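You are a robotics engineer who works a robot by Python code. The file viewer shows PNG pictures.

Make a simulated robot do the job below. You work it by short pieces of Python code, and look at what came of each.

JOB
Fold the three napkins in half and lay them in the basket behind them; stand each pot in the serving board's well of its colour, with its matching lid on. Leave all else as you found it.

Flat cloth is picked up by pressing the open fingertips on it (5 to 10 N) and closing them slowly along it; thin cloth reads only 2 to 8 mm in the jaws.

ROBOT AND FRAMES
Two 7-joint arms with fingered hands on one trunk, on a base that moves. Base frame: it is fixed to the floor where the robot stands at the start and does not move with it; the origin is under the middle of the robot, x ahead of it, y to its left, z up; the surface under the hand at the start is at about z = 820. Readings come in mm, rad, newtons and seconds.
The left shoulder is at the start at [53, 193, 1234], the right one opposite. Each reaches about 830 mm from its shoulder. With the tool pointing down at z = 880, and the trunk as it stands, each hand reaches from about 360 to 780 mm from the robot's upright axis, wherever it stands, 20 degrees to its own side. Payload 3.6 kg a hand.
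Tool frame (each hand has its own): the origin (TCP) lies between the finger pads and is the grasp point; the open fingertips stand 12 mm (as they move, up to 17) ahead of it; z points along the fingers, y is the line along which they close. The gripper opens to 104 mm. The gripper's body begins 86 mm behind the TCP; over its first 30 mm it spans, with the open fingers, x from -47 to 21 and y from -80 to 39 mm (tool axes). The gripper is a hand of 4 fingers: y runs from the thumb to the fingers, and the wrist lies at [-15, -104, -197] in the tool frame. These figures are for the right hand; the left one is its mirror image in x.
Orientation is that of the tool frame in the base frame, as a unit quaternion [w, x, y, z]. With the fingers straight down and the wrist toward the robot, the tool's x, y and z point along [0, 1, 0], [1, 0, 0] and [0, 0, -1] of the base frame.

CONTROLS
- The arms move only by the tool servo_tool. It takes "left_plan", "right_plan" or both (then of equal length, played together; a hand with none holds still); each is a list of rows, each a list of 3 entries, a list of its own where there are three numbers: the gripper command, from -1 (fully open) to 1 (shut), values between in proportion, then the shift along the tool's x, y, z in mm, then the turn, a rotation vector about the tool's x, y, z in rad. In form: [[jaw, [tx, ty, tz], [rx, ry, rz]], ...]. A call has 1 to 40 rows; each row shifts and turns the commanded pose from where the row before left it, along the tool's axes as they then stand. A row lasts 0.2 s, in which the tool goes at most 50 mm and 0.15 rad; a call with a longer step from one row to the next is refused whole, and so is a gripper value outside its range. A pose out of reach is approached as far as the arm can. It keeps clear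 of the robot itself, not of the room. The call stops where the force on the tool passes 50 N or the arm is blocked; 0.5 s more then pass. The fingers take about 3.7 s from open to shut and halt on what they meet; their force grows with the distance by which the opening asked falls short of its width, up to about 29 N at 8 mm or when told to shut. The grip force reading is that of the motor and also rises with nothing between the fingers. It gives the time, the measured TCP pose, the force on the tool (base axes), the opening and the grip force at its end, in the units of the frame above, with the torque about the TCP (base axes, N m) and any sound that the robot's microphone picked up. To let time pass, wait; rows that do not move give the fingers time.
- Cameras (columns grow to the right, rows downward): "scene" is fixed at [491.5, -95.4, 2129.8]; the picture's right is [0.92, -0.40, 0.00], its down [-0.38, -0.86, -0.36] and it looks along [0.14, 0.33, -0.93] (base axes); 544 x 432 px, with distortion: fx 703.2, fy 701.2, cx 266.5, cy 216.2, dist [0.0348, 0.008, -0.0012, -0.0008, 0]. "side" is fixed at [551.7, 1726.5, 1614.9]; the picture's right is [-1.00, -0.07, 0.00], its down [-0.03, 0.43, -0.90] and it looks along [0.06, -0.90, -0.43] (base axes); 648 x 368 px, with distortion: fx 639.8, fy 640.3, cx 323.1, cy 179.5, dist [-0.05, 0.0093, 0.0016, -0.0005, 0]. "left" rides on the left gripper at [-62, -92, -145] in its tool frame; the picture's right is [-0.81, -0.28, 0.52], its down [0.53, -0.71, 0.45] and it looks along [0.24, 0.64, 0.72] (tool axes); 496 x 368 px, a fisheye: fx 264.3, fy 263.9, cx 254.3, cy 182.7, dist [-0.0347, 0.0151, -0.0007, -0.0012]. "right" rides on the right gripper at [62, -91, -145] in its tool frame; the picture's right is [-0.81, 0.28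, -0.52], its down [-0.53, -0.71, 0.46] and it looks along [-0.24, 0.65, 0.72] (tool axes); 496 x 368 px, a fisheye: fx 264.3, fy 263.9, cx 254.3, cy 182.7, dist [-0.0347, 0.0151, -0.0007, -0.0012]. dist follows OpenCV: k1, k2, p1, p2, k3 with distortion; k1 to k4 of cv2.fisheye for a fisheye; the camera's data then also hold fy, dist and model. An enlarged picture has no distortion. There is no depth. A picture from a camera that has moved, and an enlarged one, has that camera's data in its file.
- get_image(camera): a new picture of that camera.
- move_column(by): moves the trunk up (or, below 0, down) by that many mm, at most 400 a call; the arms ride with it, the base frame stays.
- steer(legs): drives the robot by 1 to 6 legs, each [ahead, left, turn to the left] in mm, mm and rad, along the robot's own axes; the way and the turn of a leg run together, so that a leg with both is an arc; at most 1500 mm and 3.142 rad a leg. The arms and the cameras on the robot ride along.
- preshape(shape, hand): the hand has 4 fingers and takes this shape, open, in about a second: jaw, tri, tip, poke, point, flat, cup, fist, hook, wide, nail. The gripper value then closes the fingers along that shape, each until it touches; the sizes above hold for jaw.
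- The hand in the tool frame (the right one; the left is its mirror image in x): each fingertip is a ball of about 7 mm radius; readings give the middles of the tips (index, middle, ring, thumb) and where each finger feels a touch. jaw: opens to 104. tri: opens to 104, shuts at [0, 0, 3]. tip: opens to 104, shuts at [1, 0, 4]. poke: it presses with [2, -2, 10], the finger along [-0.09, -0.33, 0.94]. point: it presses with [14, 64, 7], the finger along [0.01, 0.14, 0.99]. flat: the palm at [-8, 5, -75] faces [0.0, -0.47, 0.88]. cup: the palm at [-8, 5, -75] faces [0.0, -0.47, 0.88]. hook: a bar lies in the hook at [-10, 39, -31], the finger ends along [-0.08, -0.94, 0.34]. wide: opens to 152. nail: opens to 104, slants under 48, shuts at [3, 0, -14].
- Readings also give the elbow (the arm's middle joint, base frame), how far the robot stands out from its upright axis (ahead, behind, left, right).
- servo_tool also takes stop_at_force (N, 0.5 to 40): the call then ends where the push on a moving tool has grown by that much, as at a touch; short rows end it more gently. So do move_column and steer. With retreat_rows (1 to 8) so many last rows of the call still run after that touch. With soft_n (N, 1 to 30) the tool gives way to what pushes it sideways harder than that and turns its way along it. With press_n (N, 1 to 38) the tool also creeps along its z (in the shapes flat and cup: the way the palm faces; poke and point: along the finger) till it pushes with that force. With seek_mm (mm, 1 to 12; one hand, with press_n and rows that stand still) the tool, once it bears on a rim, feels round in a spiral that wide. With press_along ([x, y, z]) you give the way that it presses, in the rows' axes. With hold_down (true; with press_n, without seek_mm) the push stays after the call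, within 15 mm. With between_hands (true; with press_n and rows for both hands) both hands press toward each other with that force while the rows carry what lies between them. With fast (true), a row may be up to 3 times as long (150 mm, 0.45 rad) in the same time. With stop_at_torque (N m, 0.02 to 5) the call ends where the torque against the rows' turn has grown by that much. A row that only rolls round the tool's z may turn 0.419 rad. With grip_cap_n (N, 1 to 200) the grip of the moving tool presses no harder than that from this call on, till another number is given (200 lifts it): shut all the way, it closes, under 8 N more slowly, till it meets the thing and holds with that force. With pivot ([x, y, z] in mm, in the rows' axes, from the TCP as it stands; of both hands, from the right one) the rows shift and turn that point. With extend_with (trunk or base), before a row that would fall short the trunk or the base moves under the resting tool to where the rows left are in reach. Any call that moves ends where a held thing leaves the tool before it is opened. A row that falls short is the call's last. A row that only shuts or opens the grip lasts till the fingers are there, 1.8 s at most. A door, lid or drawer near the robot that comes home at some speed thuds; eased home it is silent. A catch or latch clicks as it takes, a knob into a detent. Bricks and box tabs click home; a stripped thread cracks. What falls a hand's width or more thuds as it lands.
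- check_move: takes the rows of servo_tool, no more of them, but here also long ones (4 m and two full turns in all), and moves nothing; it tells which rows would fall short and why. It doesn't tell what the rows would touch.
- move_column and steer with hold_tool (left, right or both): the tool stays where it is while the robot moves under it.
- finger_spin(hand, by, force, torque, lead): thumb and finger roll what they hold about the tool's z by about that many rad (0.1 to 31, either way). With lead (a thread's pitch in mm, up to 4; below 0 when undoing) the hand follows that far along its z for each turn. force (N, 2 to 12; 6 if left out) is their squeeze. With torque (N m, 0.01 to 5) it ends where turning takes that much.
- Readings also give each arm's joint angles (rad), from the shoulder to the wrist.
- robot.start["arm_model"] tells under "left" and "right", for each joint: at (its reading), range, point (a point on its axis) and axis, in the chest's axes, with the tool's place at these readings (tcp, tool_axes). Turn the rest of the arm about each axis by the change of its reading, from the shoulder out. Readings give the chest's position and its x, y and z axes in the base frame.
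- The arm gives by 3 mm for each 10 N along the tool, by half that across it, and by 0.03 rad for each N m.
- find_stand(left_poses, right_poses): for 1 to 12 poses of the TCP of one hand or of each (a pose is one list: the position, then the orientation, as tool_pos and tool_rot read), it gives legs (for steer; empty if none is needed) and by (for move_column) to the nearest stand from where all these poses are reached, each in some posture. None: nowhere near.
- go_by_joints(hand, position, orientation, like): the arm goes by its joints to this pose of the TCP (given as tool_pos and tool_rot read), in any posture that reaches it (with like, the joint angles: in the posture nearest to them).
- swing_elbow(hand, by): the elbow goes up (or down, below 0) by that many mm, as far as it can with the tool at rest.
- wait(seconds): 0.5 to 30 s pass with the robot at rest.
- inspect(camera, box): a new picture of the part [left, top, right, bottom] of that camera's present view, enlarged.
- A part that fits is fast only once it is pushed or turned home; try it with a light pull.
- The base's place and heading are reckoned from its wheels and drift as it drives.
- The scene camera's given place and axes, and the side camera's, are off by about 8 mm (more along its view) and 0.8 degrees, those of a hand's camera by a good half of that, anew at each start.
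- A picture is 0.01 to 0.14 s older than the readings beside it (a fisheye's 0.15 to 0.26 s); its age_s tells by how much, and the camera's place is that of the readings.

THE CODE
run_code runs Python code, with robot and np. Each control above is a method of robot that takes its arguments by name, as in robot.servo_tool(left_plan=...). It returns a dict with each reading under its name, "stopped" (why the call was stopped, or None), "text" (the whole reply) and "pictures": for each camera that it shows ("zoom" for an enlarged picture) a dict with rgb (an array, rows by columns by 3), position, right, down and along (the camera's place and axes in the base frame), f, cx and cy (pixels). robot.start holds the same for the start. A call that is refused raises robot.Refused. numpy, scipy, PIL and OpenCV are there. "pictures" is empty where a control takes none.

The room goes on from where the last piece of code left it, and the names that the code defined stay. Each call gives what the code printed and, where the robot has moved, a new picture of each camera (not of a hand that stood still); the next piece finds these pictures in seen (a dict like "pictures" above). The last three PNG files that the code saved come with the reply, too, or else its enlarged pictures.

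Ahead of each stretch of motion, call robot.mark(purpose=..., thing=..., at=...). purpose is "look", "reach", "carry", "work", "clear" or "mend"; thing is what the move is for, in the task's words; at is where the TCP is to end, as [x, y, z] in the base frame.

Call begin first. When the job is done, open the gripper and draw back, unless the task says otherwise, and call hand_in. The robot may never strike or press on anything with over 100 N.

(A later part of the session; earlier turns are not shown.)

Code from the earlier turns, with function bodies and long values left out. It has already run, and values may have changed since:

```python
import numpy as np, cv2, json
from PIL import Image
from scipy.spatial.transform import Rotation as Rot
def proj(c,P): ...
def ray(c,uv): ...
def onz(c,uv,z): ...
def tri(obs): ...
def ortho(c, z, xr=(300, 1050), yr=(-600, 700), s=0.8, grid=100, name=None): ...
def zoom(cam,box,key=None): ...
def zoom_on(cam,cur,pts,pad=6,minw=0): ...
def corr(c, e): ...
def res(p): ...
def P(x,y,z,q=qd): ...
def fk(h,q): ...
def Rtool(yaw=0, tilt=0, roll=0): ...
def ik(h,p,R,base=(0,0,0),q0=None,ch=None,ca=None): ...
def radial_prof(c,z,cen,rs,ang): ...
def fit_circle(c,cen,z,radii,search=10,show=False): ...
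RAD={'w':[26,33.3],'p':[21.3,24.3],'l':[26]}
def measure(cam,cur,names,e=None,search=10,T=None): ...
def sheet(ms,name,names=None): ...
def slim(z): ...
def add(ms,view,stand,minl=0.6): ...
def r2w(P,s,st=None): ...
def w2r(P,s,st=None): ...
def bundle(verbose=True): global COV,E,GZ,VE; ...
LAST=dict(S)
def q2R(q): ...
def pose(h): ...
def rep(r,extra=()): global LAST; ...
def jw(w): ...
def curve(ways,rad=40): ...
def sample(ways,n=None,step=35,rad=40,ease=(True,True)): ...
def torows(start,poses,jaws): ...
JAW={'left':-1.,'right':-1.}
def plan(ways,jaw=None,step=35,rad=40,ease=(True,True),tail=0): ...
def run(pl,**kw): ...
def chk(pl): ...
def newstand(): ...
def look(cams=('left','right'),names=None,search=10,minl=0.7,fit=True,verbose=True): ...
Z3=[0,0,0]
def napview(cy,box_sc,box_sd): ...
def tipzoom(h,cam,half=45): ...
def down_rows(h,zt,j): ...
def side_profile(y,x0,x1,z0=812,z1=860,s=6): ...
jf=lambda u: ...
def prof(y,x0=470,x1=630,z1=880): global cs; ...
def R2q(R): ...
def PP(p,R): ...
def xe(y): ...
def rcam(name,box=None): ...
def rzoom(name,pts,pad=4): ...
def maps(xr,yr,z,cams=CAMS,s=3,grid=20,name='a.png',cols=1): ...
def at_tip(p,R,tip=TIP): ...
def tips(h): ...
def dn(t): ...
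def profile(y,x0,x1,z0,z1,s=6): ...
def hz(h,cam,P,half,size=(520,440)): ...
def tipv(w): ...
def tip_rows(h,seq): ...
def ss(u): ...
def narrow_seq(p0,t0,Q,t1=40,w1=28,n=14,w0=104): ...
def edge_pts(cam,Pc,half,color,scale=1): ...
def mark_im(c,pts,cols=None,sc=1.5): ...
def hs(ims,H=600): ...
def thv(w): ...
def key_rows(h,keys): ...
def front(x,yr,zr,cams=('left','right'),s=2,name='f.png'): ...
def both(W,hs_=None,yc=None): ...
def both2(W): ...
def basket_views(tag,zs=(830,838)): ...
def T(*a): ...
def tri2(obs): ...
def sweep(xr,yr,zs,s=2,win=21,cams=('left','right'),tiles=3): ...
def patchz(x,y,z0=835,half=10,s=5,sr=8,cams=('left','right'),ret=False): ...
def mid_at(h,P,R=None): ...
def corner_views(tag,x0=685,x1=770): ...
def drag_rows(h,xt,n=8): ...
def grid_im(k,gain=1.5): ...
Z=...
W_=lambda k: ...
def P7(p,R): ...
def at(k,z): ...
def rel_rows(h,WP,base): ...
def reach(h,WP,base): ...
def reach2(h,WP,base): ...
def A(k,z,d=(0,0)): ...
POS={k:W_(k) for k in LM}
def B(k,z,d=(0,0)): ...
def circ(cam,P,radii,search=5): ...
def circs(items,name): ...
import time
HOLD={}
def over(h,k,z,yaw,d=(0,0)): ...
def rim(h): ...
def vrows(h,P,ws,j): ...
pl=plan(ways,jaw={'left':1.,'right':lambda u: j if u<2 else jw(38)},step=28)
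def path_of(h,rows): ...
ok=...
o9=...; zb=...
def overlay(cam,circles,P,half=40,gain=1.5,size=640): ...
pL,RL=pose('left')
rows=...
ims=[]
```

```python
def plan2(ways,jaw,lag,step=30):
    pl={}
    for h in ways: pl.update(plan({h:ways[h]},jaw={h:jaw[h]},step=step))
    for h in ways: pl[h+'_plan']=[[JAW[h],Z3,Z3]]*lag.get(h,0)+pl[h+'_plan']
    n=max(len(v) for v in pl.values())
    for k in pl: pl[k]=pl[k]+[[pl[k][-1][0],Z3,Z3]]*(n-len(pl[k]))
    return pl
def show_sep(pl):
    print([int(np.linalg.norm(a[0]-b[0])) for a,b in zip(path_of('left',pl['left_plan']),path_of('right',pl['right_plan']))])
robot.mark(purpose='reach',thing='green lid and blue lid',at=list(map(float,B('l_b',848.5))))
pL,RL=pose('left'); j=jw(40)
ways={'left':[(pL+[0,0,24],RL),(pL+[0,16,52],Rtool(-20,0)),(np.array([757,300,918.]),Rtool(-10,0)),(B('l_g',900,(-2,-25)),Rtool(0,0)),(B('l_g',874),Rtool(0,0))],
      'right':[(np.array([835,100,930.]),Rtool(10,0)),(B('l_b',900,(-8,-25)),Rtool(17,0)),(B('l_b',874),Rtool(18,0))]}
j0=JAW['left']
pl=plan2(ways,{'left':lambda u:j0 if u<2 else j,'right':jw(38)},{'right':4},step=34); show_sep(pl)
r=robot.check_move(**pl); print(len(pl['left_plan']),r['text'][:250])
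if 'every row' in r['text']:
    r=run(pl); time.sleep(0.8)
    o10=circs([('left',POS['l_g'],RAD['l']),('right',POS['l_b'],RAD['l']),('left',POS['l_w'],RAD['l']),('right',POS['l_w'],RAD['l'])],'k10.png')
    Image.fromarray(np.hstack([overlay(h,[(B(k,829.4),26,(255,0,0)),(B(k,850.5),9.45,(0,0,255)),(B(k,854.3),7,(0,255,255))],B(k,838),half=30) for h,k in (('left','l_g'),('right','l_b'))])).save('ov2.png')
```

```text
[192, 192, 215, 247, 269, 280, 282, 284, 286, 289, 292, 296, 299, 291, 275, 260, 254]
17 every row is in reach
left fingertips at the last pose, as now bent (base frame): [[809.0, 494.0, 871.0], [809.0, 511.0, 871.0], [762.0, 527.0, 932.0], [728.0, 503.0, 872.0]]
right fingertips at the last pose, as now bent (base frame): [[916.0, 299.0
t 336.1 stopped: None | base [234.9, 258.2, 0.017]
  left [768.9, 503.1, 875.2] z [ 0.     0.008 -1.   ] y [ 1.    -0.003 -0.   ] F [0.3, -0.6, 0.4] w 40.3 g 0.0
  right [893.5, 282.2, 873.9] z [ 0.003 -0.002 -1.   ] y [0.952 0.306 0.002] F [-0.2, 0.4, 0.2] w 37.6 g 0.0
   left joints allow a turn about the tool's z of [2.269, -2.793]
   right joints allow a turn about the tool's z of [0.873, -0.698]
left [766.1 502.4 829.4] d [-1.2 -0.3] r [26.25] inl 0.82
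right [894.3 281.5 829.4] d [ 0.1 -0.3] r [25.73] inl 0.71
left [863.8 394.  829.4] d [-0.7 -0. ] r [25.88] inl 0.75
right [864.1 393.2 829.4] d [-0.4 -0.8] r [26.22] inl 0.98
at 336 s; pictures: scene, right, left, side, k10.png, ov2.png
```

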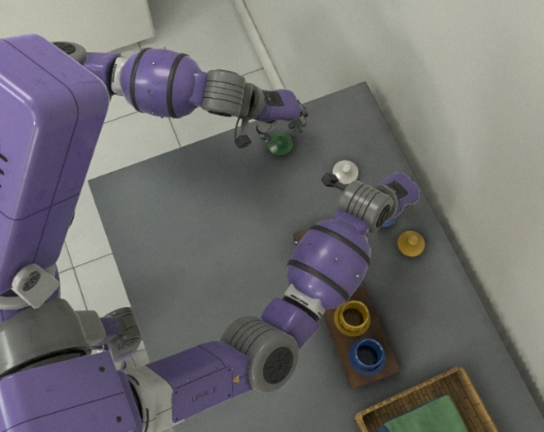

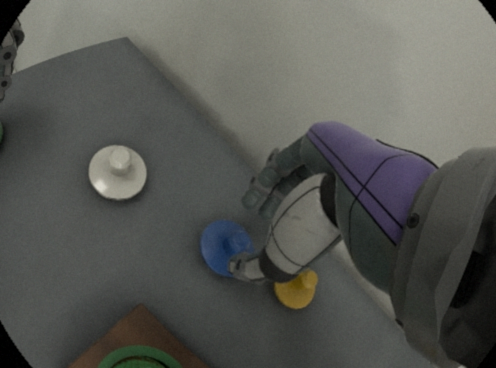

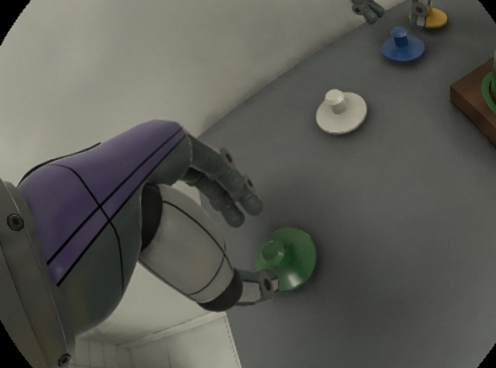

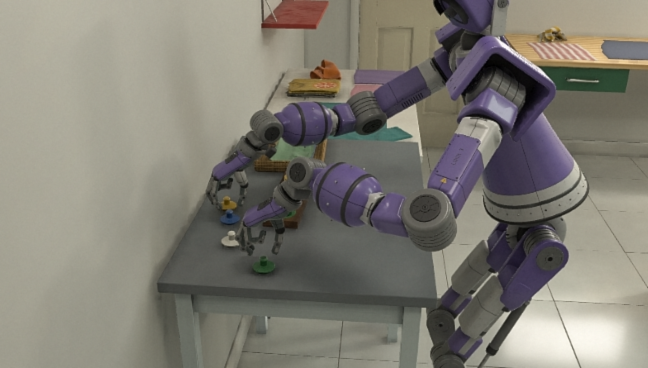

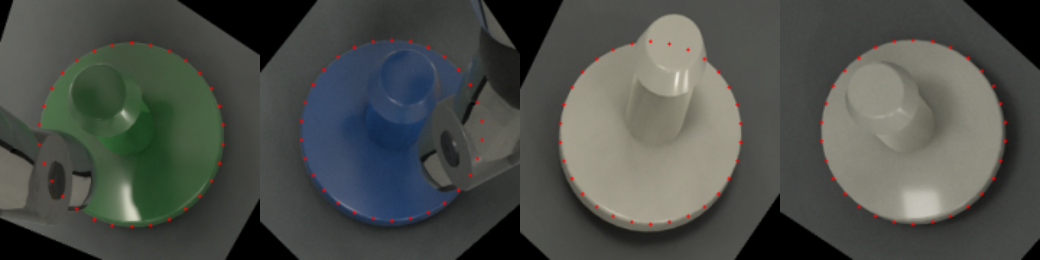

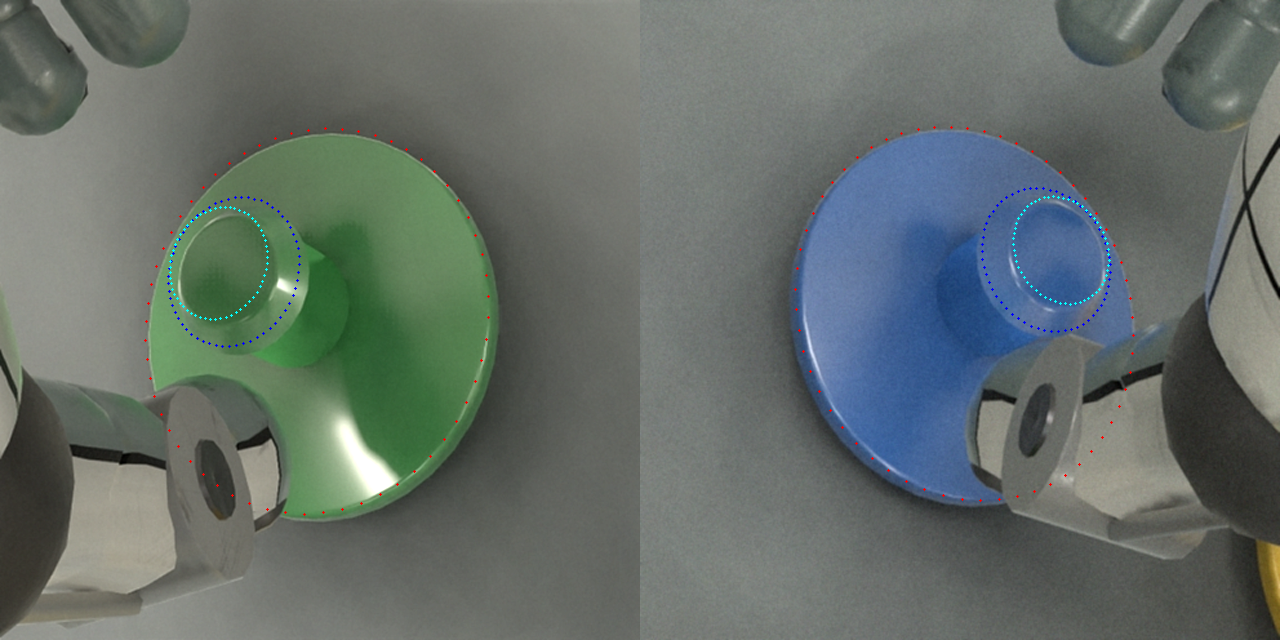

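```python
POS['l_g']=np.array([766.8,502.4,829.4]); POS['l_b']=np.array([894.2,281.6,829.4])
r=run(plan({'left':[(B('l_g',847.5),Rtool(0,0))],'right':[(B('l_b',847.5),Rtool(18,0))]},jaw={'left':jw(38),'right':jw(38)},step=11))
r=run({'left_plan':[[1.,Z3,Z3]]*2,'right_plan':[[1.,Z3,Z3]]*2},grip_cap_n=9)
for h in ('left','right'):
    p,R=pose(h); print(h,((tips(h)-p)@R).round(1))
time.sleep(0.6)
o11=circs([('left',POS['l_g'],RAD['l']),('right',POS['l_b'],RAD['l'])],'k11.png')
Image.fromarray(profile(POS['l_g'][1],715,825,812,900,s=8)).save('prof32.png')
```

```text
t 337.2 stopped: None | base [234.9, 258.2, 0.017]
  left [766.9, 501.4, 847.8] z [-0.003  0.    -1.   ] y [ 1.    -0.003 -0.003] F [0.2, -0.7, 0.4] w 38.2 g 0.1
  right [894.3, 281.3, 847.8] z [-0.006 -0.001 -1.   ] y [ 0.949  0.316 -0.006] F [-0.2, 0.2, 0.4] w 37.6 g 0.0
   left joints allow a turn about the tool's z of [2.094, -2.618]
   right joints allow a turn about the tool's z of [0.873, -0.524]
t 339.5 stopped: None | base [234.9, 258.3, 0.017]
  left [766.8, 501.6, 848.3] z [-0.003  0.    -1.   ] y [ 1.    -0.003 -0.003] F [0.1, -0.5, 0.9] w 6.5 g 6.5
  right [894.1, 281.4, 848.1] z [-0.006 -0.001 -1.   ] y [ 0.949  0.316 -0.006] F [-0.4, 0.4, 0.8] w 9.0 g 7.4
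   left_mean force [0.21, -0.56, 0.63]
   left_touch [[-4.6, 5.6, 2.6], [5.4, 4.7, 4.0], None, [-0.3, -10.2, 0.3]]
   right_mean force [-0.3, 0.25, 0.63]
   right_touch [[6.1, 7.3, 2.3], [-5.8, 8.2, 4.3], None, [0.7, -7.1, 2.8]]
   left joints allow a turn about the tool's z of [2.094, -2.618]
   right joints allow a turn about the tool's z of [0.873, -0.524]
left [[ -7.5   8.3   4.4]
 [  9.    8.    5.1]
 [ 25.6  -6.4 -62.5]
 [ -1.4 -14.8   2.5]]
right [[  7.3  11.4   4.4]
 [ -8.1  12.1   3.2]
 [-25.3  -6.6 -62. ]
 [ -0.1 -12.3   3.1]]
left [763.3 502.1 829.4] d [-3.5 -0.3] r [25.89] inl 0.71
right [893.6 282.4 829.4] d [-0.6  0.8] r [26.13] inl 0.76
at 340 s; pictures: scene, right, left, side, k11.png, prof32.png
```

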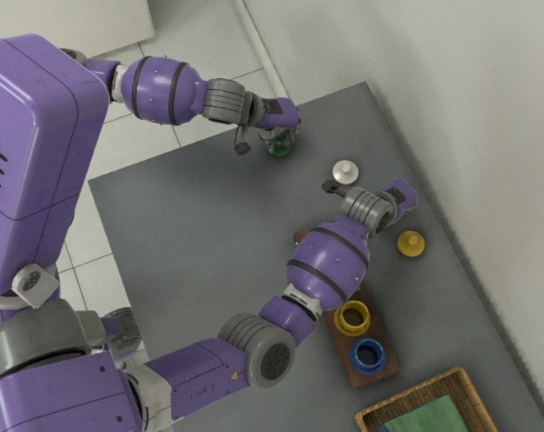

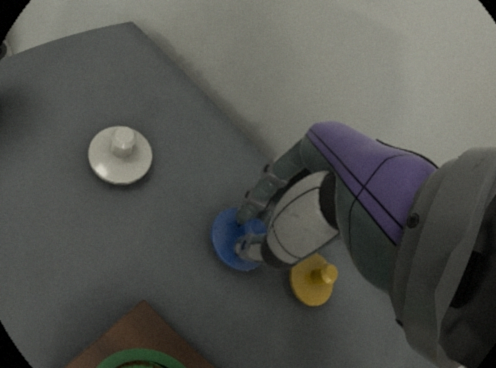

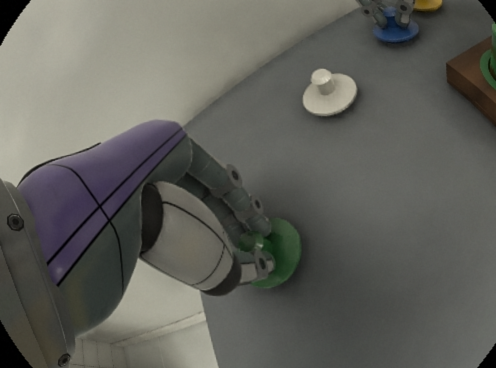

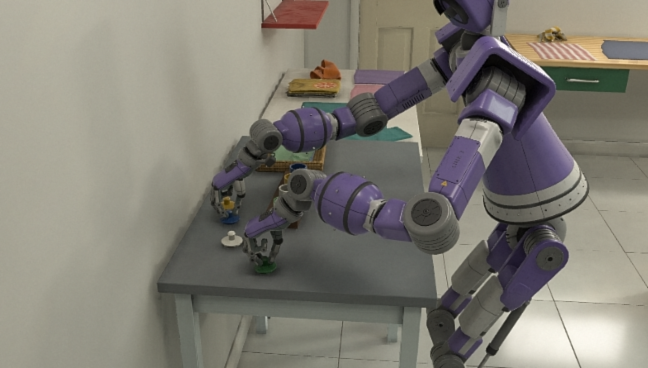

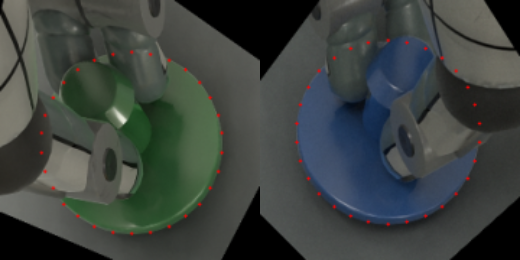

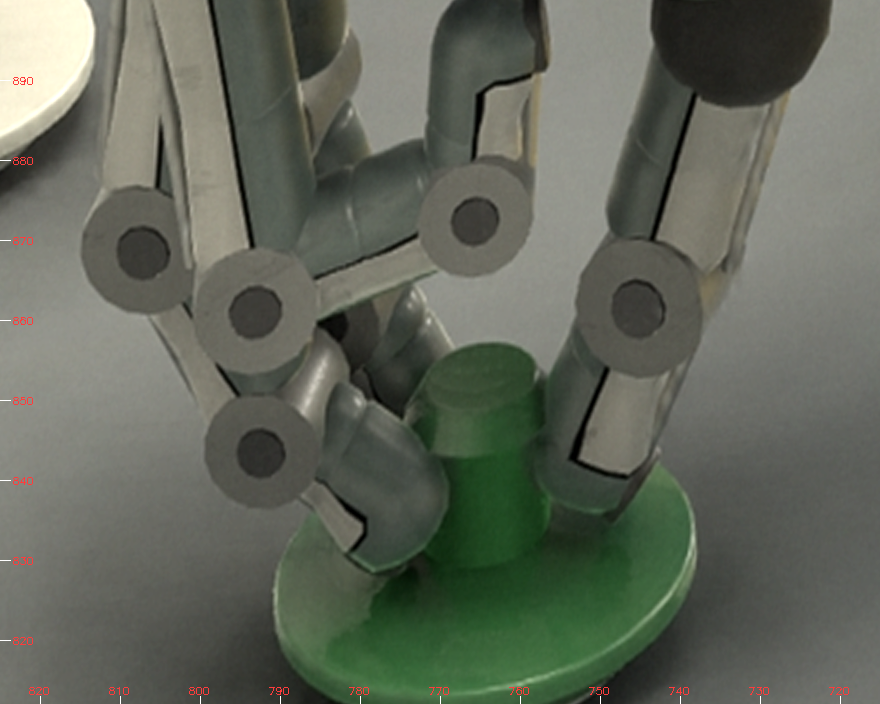

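```python
for h,f in (('left',o11[0]),('right',o11[1])):
    p,R=pose(h); HOLD[h]=R.T@(f['c']-p)
print(HOLD); ZG={h:pose(h)[0][2] for h in HOLD}
POS['t_g']=np.array([755.3,262.8,878.8]); POS['t_b']=np.array([742.3,41.8,878.8]); POS['t_w']=np.array([751.9,188.5,878.8]); POS['t_y']=np.array([746.7,114.4,878.8])
robot.mark(purpose='carry',thing='blue lid and green lid',at=list(map(float,B('t_b',900))))
pL,RL=pose('left'); pR,RR=pose('right')
ways={'right':[(pR+[0,0,25],RR),(pR+[-16,-26,66],Rtool(16,0)),(np.array([810,140,928.]),Rtool(10,0)),over('right','t_b',926,5,(8,14)),over('right','t_b',911,5)],
      'left':[(pL+[0,0,25],RL),(pL+[-1,-30,62],Rtool(-2,0)),(np.array([762,380,926.]),Rtool(-6,0)),over('left','t_g',925,-10,(0,16)),over('left','t_g',911,-10)]}
pl=plan(ways,jaw={'left':1.,'right':1.},step=30); show_sep(pl)
r=robot.check_move(**pl); print(len(pl['left_plan']),r['text'][:150])
if 'every row' in r['text']:
    r=run(pl); time.sleep(0.8)
    o12=circs([('left',rim('left'),RAD['l']),('left',POS['t_g'],RAD['p']),('right',rim('right'),RAD['l']),('right',POS['t_b'],RAD['p']),('left',POS['t_w'],RAD['p']),('right',POS['t_y'],RAD['p'])],'k12.png')
    Image.fromarray(np.hstack([overlay(h,[(POS[k],25,(255,0,0)),(B(k,rim(h)[2]),26,(0,255,255))],B(k,888),half=30) for h,k in (('left','t_g'),('right','t_b'))])).save('ov3.png')
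    Image.fromarray(profile(POS['t_g'][1],705,805,850,940,s=8)).save('prof33.png')
```

```text
{'right': array([ 1.072, -0.037, 18.701]), 'left': array([ 0.451, -3.465, 18.91 ])}
[254, 253, 250, 245, 241, 236, 232, 228, 225, 222, 221, 221, 221]
13 every row is in reach
left fingertips at the last pose, as now bent (base frame): [[767.0, 253.0, 908.0], [769.0, 270.0, 906.0], [757.0, 288.0, 973.0]
t 342.6 stopped: None | base [234.9, 258.2, 0.017]
  left [759.3, 262.1, 911.7] z [ 0.003 -0.003 -1.   ] y [ 0.985 -0.172  0.003] F [0.1, -0.2, 0.1] w 6.0 g 6.9
  right [742.3, 41.0, 909.5] z [ 0.003  0.    -1.   ] y [0.997 0.083 0.003] F [-0.1, 0.2, 0.0] w 8.3 g 8.6
   left_touch [[-5.5, 5.1, 2.7], [4.6, 5.0, 4.1], None, [0.6, -10.1, 2.2]]
   right_touch [[5.9, 7.2, 3.3], [-5.8, 7.9, 3.1], None, [-0.3, -7.1, 1.6]]
   left joints allow a turn about the tool's z of [2.269, -1.222]
   right joints allow a turn about the tool's z of [1.047, -3.491]
left [755.8 262.5 892.8] d [-0.2 -0.6] r [25.85] inl 0.67
left [754.1 261.1 878.8] d [-1.2 -1.7] r [21.55 23.79] inl 0.5
right [742.   42.2 890.8] d [-0.3  0.1] r [26.07] inl 0.68
right [741.4  41.  878.8] d [-0.9 -0.8] r [22.68 24.86] inl 0.52
left [751.5 187.6 878.8] d [-0.4 -0.9] r [21.86 24.98] inl 0.98
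right [747.6 113.4 878.8] d [ 0.9 -1. ] r [21.86 24.99] inl 0.97
at 343 s; pictures: scene, right, left, side, k12.png, ov3.png, prof33.png
```

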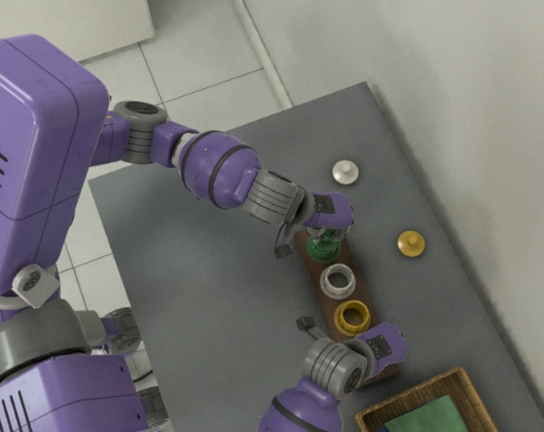

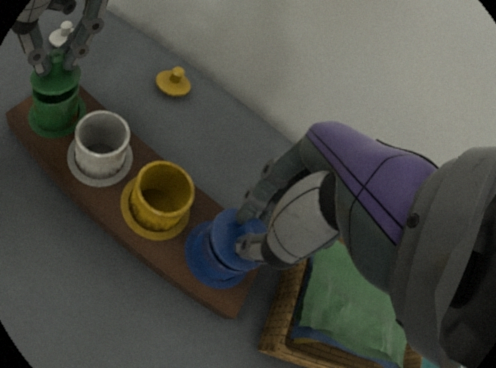

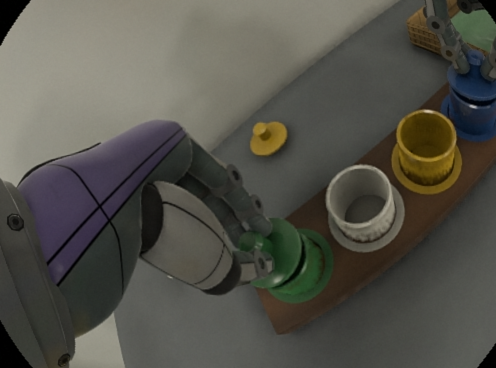

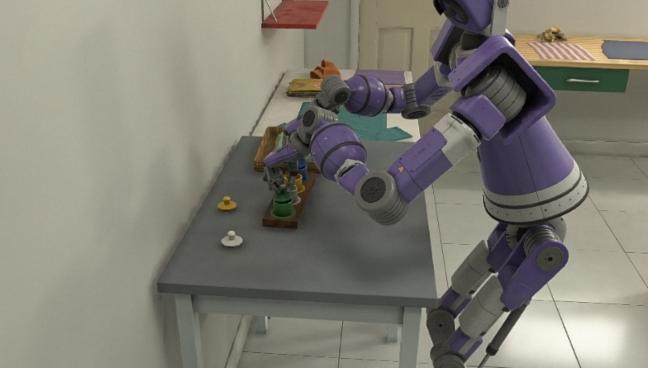

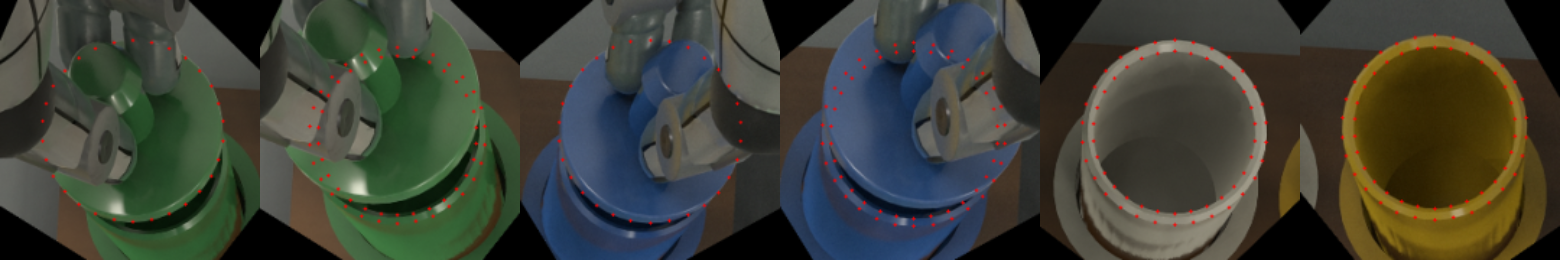

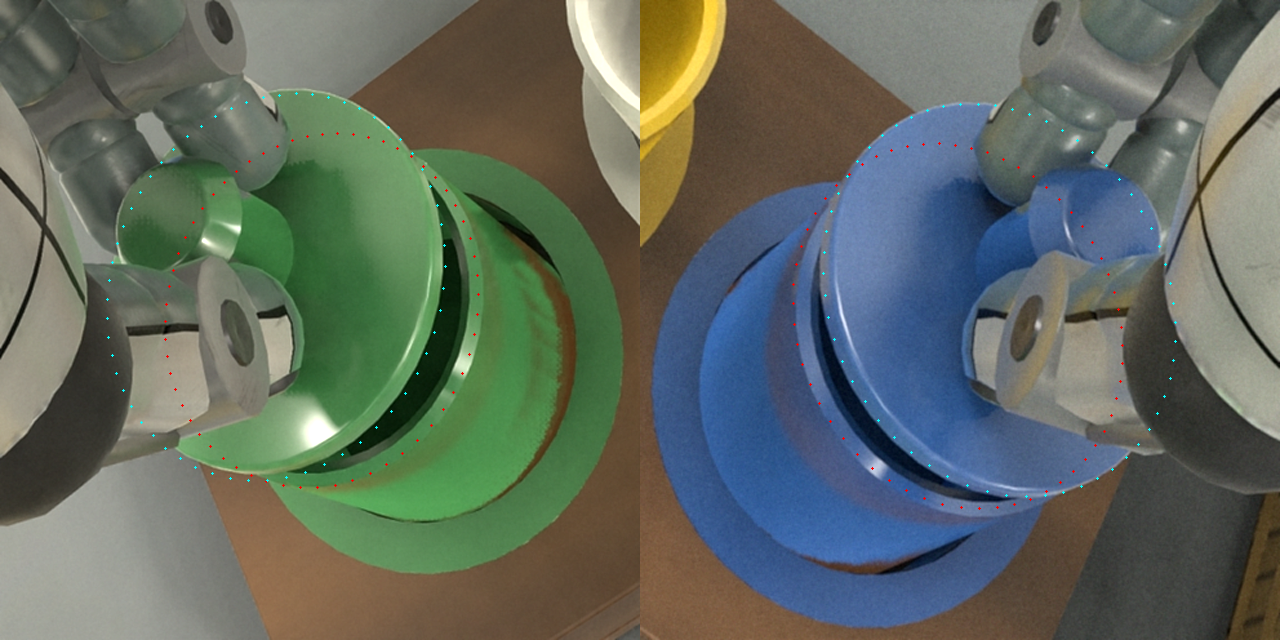

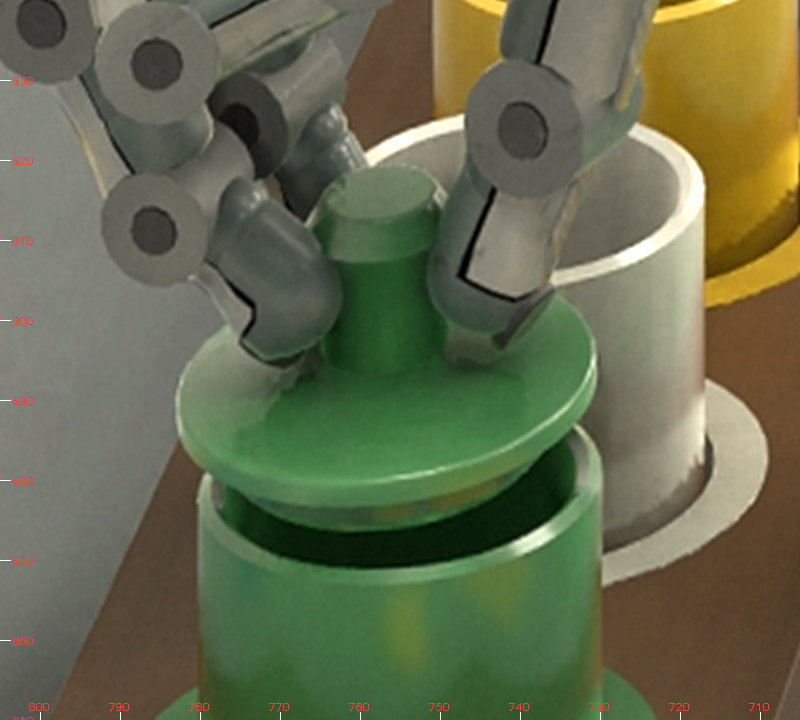

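```python
def seat_rows(h,dxy,z1,z2=896.5,n=4):
    p,R=pose(h); d=p[2]-z1
    st=[[dxy[0],dxy[1],-d*0.2]]+[[0,0,-d*0.8/(n-1)]]*(n-1)+[[0,0,-(z1-z2)/3]]*3
    return [[1.,list(map(float,R.T@np.array(s))),Z3] for s in st]
r=run({'left_plan':seat_rows('left',(-1.3,-0.3),901.5),'right_plan':seat_rows('right',(0,-0.3),901.3)},stop_at_force=3)
time.sleep(0.6)
Image.fromarray(profile(POS['t_g'][1],705,805,850,940,s=8)).save('prof34.png')
Image.fromarray(np.hstack([overlay(h,[(POS[k],25,(255,0,0)),(B(k,rim(h)[2]),26,(0,255,255))],B(k,884),half=30) for h,k in (('left','t_g'),('right','t_b'))])).save('ov4.png')
```

```text
t 344.6 stopped: stopped in row 7 (left hand): the force on the tool changed by as much as was asked; the commanded pose now lies on the row's line, as far along as the tool got | base [234.9, 258.2, 0.017]
  left [757.9, 261.8, 900.2] z [ 0.003 -0.003 -1.   ] y [ 0.985 -0.173  0.003] F [0.1, -0.6, 1.0] w 7.0 g 8.8
  right [741.8, 40.9, 900.0] z [ 0.003  0.    -1.   ] y [0.997 0.083 0.003] F [-0.2, 0.6, 1.0] w 8.8 g 8.8
   left_touch [[-4.8, 5.0, 2.8], [6.5, 5.2, 5.6], None, [0.0, -9.7, 1.4]]
   right_touch [[4.1, 6.4, 2.6], [-5.9, 8.1, 3.0], None, [-0.8, -6.4, 1.3]]
   left joints allow a turn about the tool's z of [2.269, -1.047]
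   right joints allow a turn about the tool's z of [1.047, -3.491]
   stopped in row 7 (left hand) the force on the tool changed by as much as was asked; the commanded pose now lies on the row's line, as far along as the tool got
at 345 s; pictures: scene, right, left, side, prof34.png, ov4.png
```

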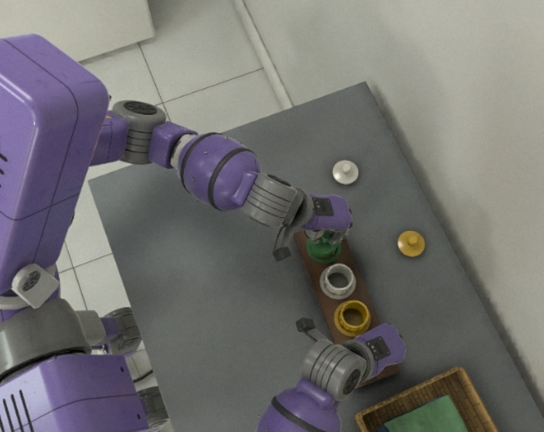

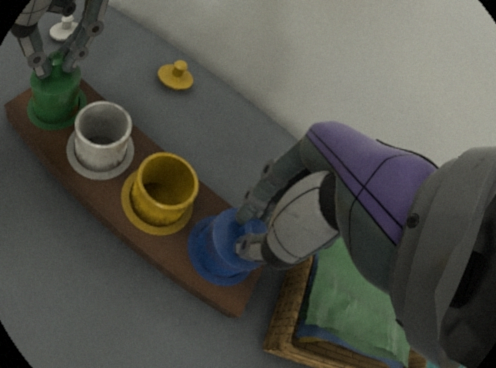

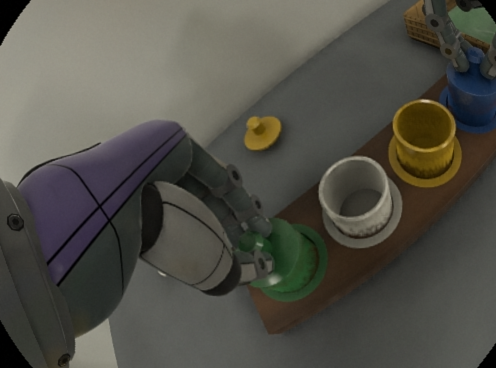

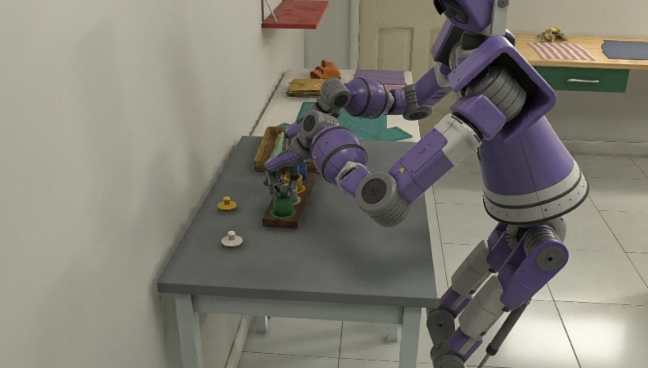

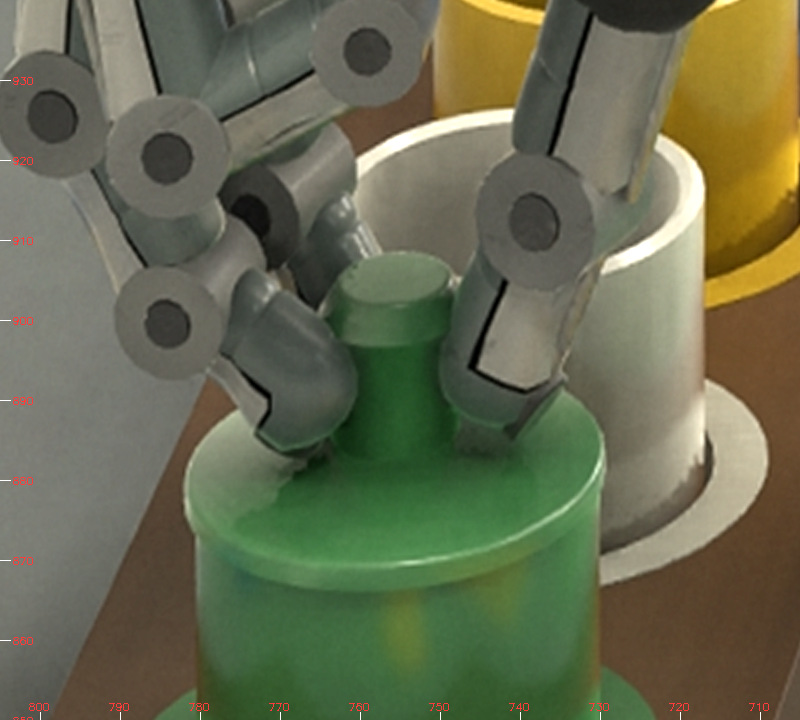

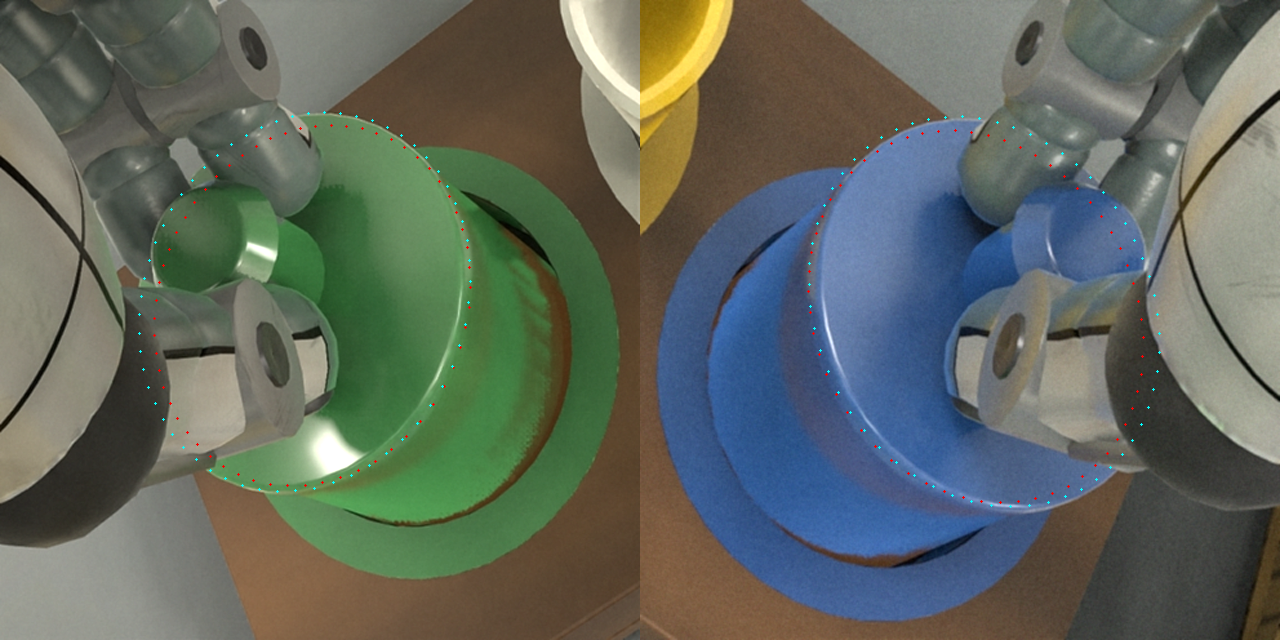

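```python
j=jw(38)
robot.mark(purpose='clear',thing='blue lid and green lid',at=[742,41,930])
r=run({'left_plan':[[j,Z3,Z3]],'right_plan':[[j,Z3,Z3]]})
robot.mark(purpose='reach',thing='white lid and yellow lid',at=list(map(float,B('l_y',847.5))))
POS['l_w']=np.array([864.2,393.6,829.4])
pL,RL=pose('left'); pR,RR=pose('right')
ways={'left':[(pL+[0,0,20],RL),(pL+[16,20,38],Rtool(-8,0)),(B('l_w',912,(-16,-20)),Rtool(0,0)),(B('l_w',874),Rtool(0,0))],
      'right':[(pR+[0,0,20],RR),(pR+[22,18,38],Rtool(6,0)),(B('l_y',912,(-20,-20)),Rtool(12,0)),(B('l_y',874),Rtool(12,0))]}
pl=plan(ways,jaw={'left':j,'right':j},step=28); show_sep(pl)
r=robot.check_move(**pl); print(len(pl['left_plan']),r['text'][:150])
if 'every row' in r['text']:
    r=run(pl); time.sleep(0.8)
    o13=circs([('left',POS['l_w'],RAD['l']),('right',POS['l_y'],RAD['l']),('scene',POS['l_w'],RAD['l'])],'k13.png')
    Image.fromarray(np.hstack([overlay(h,[(B(k,829.4),26,(255,0,0)),(B(k,849.8),9.45,(0,0,255)),(B(k,853.6),7,(0,255,255))],B(k,838),half=30) for h,k in (('left','l_w'),('right','l_y'))])).save('ov5.png')
```

```text
t 346.2 stopped: None | base [234.9, 258.2, 0.017]
  left [758.1, 261.6, 900.1] z [ 0.002 -0.006 -1.   ] y [ 0.985 -0.173  0.003] F [0.2, -0.7, 0.2] w 36.6 g 0.1
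  right [741.9, 40.8, 899.9] z [ 0.003  0.    -1.   ] y [0.997 0.083 0.003] F [0.0, 0.4, 0.4] w 38.9 g 0.0
   left_mean force [0.21, -0.63, 0.44]
   right_mean force [-0.04, 0.53, 0.58]
   left joints allow a turn about the tool's z of [2.269, -1.047]
   right joints allow a turn about the tool's z of [1.047, -3.491]
[221, 218, 213, 211, 208, 205, 203, 200, 198, 195, 194, 193]
12 every row is in reach
left fingertips at the last pose, as now bent (base frame): [[890.0, 385.0, 870.0], [890.0, 403.0, 870.0], [857.0, 419.0, 929.0]
t 349.1 stopped: None | base [234.9, 258.2, 0.017]
  left [863.7, 394.9, 873.9] z [-0.001 -0.001 -1.   ] y [ 1.     0.003 -0.001] F [0.2, -0.6, 0.1] w 36.7 g 0.0
  right [917.4, 207.8, 875.0] z [ 0.002 -0.001 -1.   ] y [0.978 0.208 0.001] F [-0.3, 0.4, 0.2] w 39.1 g 0.0
   left joints allow a turn about the tool's z of [1.396, -1.396]
   right joints allow a turn about the tool's z of [0.873, -0.698]
left [864.  394.1 829.4] d [-0.2  0.5] r [26.25] inl 0.88
right [917.7 207.8 829.4] d [-0.4  0.6] r [26.4] inl 0.84
scene [864.  393.7 829.4] d [-0.2  0.1] r [26.42] inl 0.82
at 349 s; pictures: scene, right, left, side, k13.png, ov5.png
```

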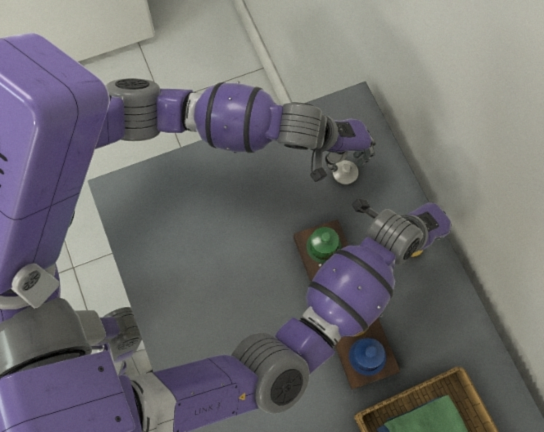

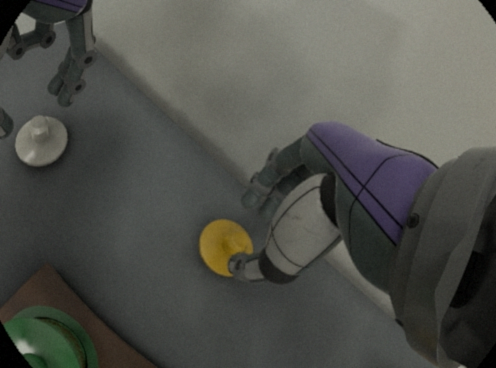

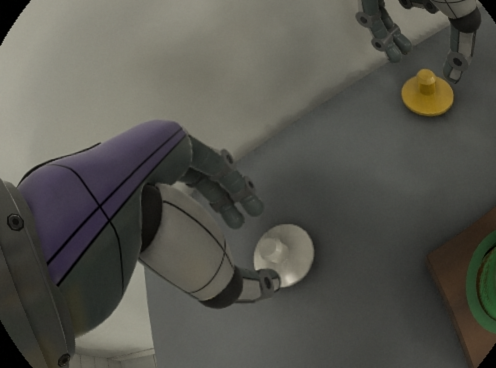

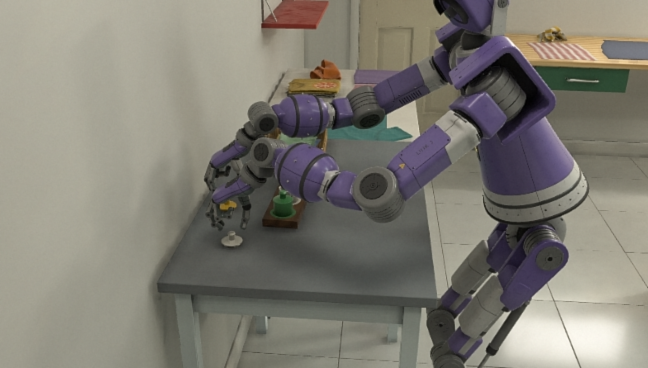

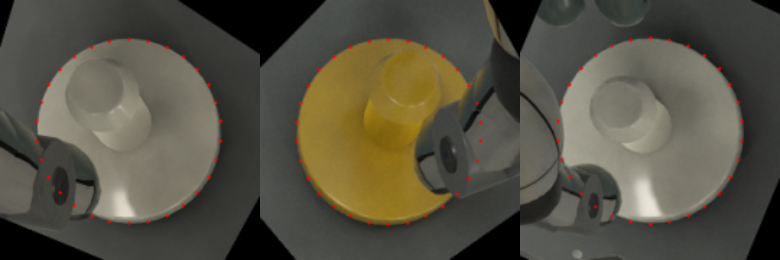

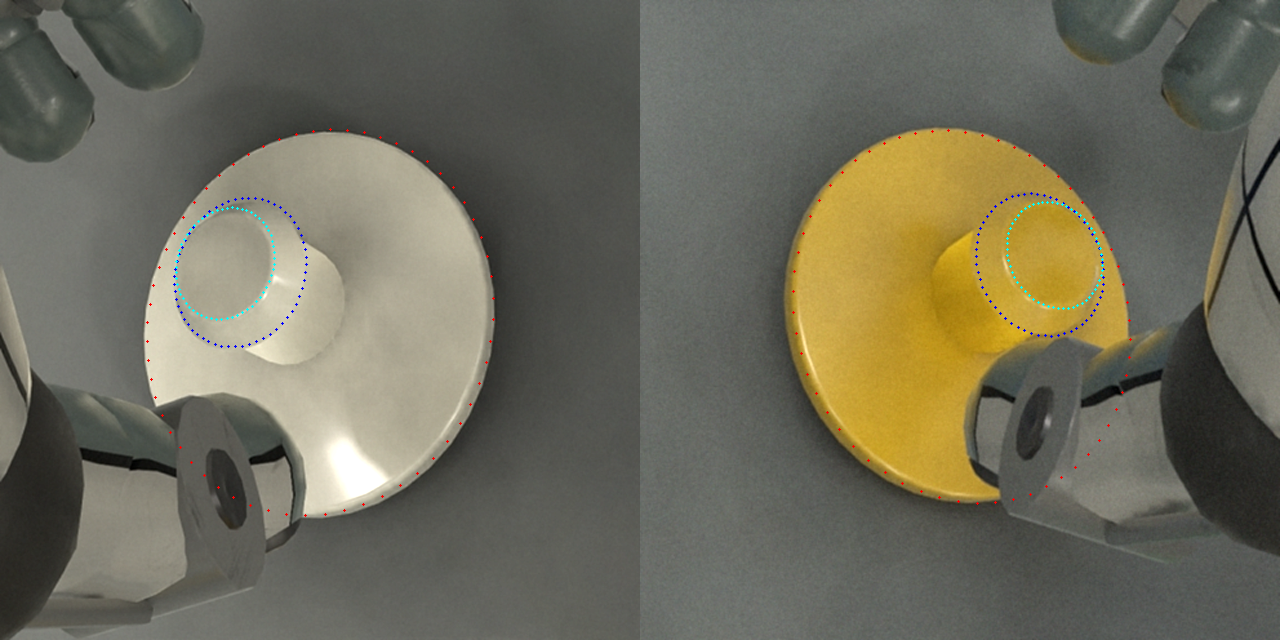

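```python
POS['l_w']=np.array([864.1,393.9,829.4]); POS['l_y']=np.array([918.0,207.5,829.4])
r=run(plan({'left':[(B('l_w',847.5,(0.7,0)),Rtool(0,0))],'right':[(B('l_y',847.5),Rtool(12,0))]},jaw={'left':jw(38),'right':jw(38)},step=11))
r=run({'left_plan':[[1.,Z3,Z3]]*2,'right_plan':[[1.,Z3,Z3]]*2},grip_cap_n=9)
time.sleep(0.6)
o14=circs([('left',POS['l_w'],RAD['l']),('right',POS['l_y'],RAD['l'])],'k14.png')
for h,f in (('left',o14[0]),('right',o14[1])):
    p,R=pose(h); HOLD[h]=R.T@(f['c']-p)
print(HOLD)
if LAST['right_grasp_force']>4 and LAST['right_grip_width']>4:
    POS['t_y']=np.array([747.5,113.6,878.8]); POS['t_w']=np.array([751.8,188.0,878.8])
    robot.mark(purpose='carry',thing='yellow lid',at=list(map(float,B('t_y',900))))
    pR,RR=pose('right')
    pl=plan({'right':[(pR+[0,0,25],RR),(pR+[-24,-16,66],Rtool(11,0)),over('right','t_y',927,8,(20,9)),over('right','t_y',911,8)]},jaw={'right':1.},step=28)
    r=robot.check_move(**pl); print(len(pl['right_plan']),r['text'][:30])
    if 'every row' in r['text']:
        r=run(pl); time.sleep(0.8)
        o15=circs([('right',POS['t_w'],RAD['p']),('right',rim('right'),RAD['l']),('right',POS['t_y'],RAD['p'])],'k15.png')
        Image.fromarray(overlay('right',[(POS['t_y'],25,(255,0,0)),(B('t_y',rim('right')[2]),26,(0,255,255))],B('t_y',888),half=30)).save('ov6.png')
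```

```text
t 350.2 stopped: None | base [234.9, 258.2, 0.017]
  left [865.1, 392.9, 847.2] z [-0.001 -0.001 -1.   ] y [ 1.     0.003 -0.001] F [0.1, -0.5, 0.2] w 36.7 g 0.1
  right [918.5, 206.9, 846.3] z [ 0.002 -0.001 -1.   ] y [0.978 0.208 0.001] F [-0.1, 0.2, 0.2] w 39.1 g 0.0
   left joints allow a turn about the tool's z of [1.222, -1.396]
   right joints allow a turn about the tool's z of [0.873, -0.524]
t 352.7 stopped: None | base [234.9, 258.2, 0.017]
  left [865.1, 392.9, 847.7] z [ 0.    -0.003 -1.   ] y [ 1.     0.003 -0.   ] F [0.2, -0.7, 0.6] w 6.6 g 6.3
  right [918.5, 207.4, 847.1] z [-0.003  0.003 -1.   ] y [ 0.978  0.208 -0.003] F [-0.1, 0.6, 0.3] w 7.7 g 6.9
   left_mean force [0.18, -0.62, 0.45]
   left_touch [[-4.9, 9.0, 4.5], [5.9, 9.0, 3.7], None, [-0.4, -4.4, 1.5]]
   right_mean force [-0.05, 0.37, 0.49]
   right_touch [[4.1, 4.0, 4.9], [-7.3, 6.2, 4.1], None, [0.5, -8.5, 2.1]]
   left joints allow a turn about the tool's z of [1.222, -1.396]
   right joints allow a turn about the tool's z of [0.873, -0.524]
left [865.4 393.6 829.4] d [ 1.3 -0.3] r [25.91] inl 0.72
right [916.3 206.9 829.4] d [-1.7 -0.6] r [26.02] inl 0.68
{'right': array([-0.044, -2.191, 17.706]), 'left': array([ 0.702,  0.26 , 18.298])}
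11 every row is in reach
right fi
t 355.3 stopped: None | base [234.9, 258.3, 0.017]
  left [865.0, 393.1, 847.6] z [-0.001 -0.001 -1.   ] y [ 1.     0.003 -0.001] F [0.1, -0.6, 0.4] w 7.1 g 6.6
  right [749.1, 113.7, 910.4] z [ 0.007  0.005 -1.   ] y [0.991 0.137 0.007] F [0.1, 0.5, -0.1] w 8.0 g 8.8
   left_touch [[-4.6, 7.9, 2.9], [5.4, 8.9, 3.8], None, [0.2, -6.7, 2.3]]
   right_touch [[4.1, 5.1, 3.1], [-6.2, 6.9, 4.5], None, [-1.2, -8.4, 2.1]]
   right joints allow a turn about the tool's z of [1.745, -3.491]
right [746.5 186.4 878.8] d [-5.3 -1.6] r [21.66 24.75] inl 0.98
right [747.4 112.9 892.7] d [ 0.3 -0.6] r [26.08] inl 0.73
right [743.  113.2 878.8] d [-4.5 -0.4] r [21.86 24.88] inl 0.6
at 355 s; pictures: scene, right, left, side, k14.png, k15.png, ov6.png
```

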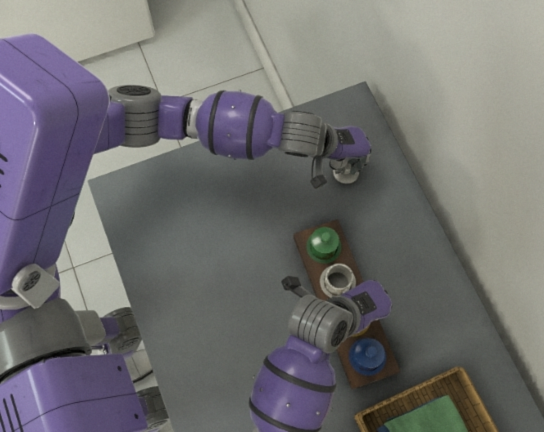

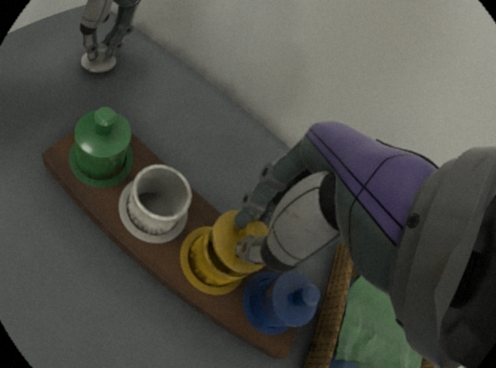

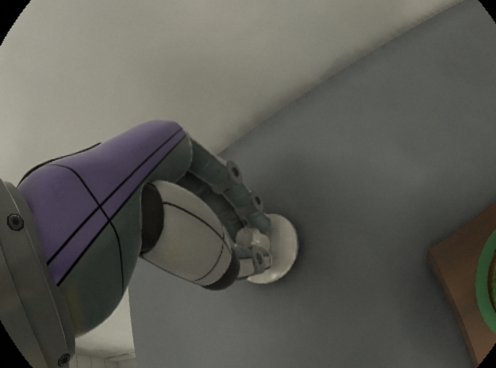

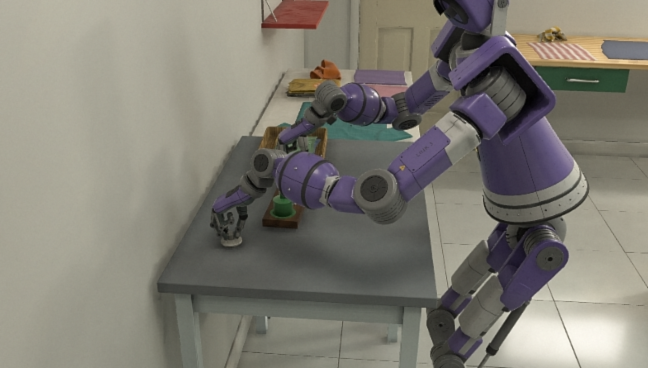

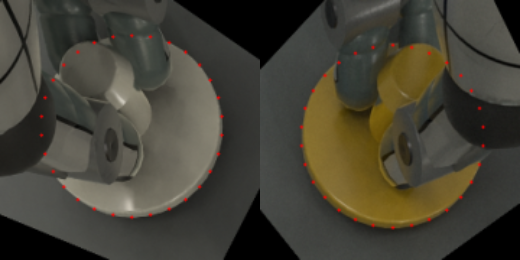

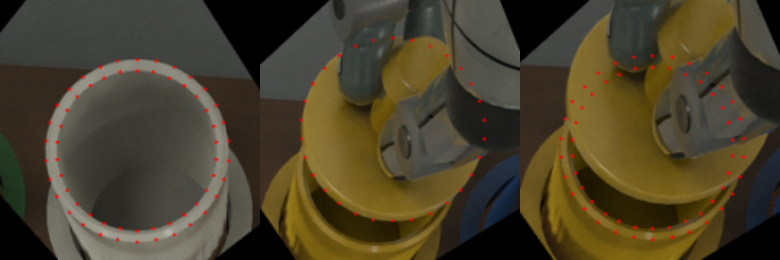

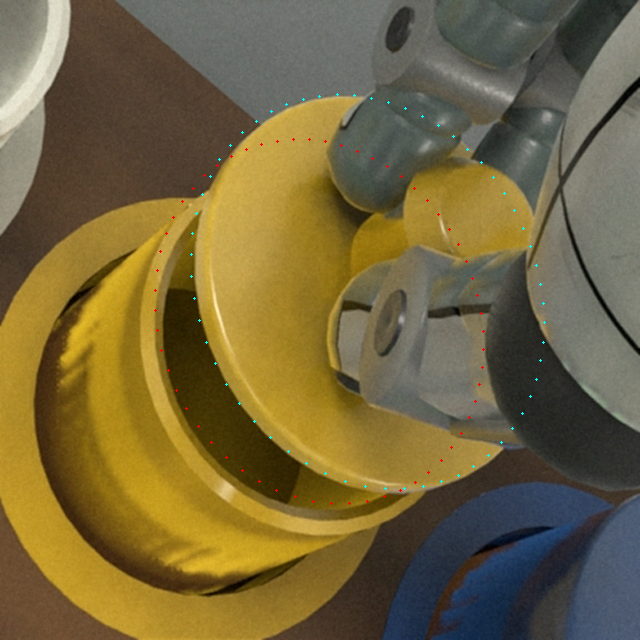

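```python
r=rep(robot.wait(seconds=0.5))
o15=circs([('right',POS['t_w'],RAD['p']),('right',rim('right'),RAD['l']),('right',POS['t_y'],RAD['p']),('scene',POS['t_w'],RAD['p'])],'k16.png')
Image.fromarray(overlay('right',[(POS['t_y'],25,(255,0,0)),(B('t_y',rim('right')[2]),26,(0,255,255))],B('t_y',888),half=30)).save('ov7.png')
```

```text
t 355.8 stopped: None | base [234.9, 258.2, 0.017]
  left [865.1, 393.1, 847.7] z [-0.001 -0.001 -1.   ] y [ 1.     0.003 -0.001] F [0.1, -0.5, 0.4] w 7.1 g 6.3
  right [749.5, 113.6, 910.4] z [ 0.004  0.005 -1.   ] y [0.991 0.137 0.005] F [0.0, 0.5, 0.0] w 8.0 g 8.9
   left_mean force [0.12, -0.52, 0.38]
   left_touch [[-3.6, 7.2, 2.7], [6.6, 9.3, 4.2], None, [-0.1, -6.1, 2.0]]
   right_mean force [0.02, 0.53, -0.09]
   right_touch [[3.8, 5.3, 3.5], [-7.4, 6.8, 4.3], None, [-1.2, -8.1, 1.7]]
right [752.1 188.2 878.8] d [0.3 0.2] r [22.   25.14] inl 0.99
right [747.8 112.8 892.7] d [ 0.4 -0.6] r [26.08] inl 0.71
right [748.2 114.  878.8] d [0.7 0.4] r [22.03 25.07] inl 0.47
scene [751.8 188.6 878.8] d [0.  0.6] r [21.86 24.98] inl 0.91
at 356 s; pictures: scene, side, k16.png, ov7.png
```

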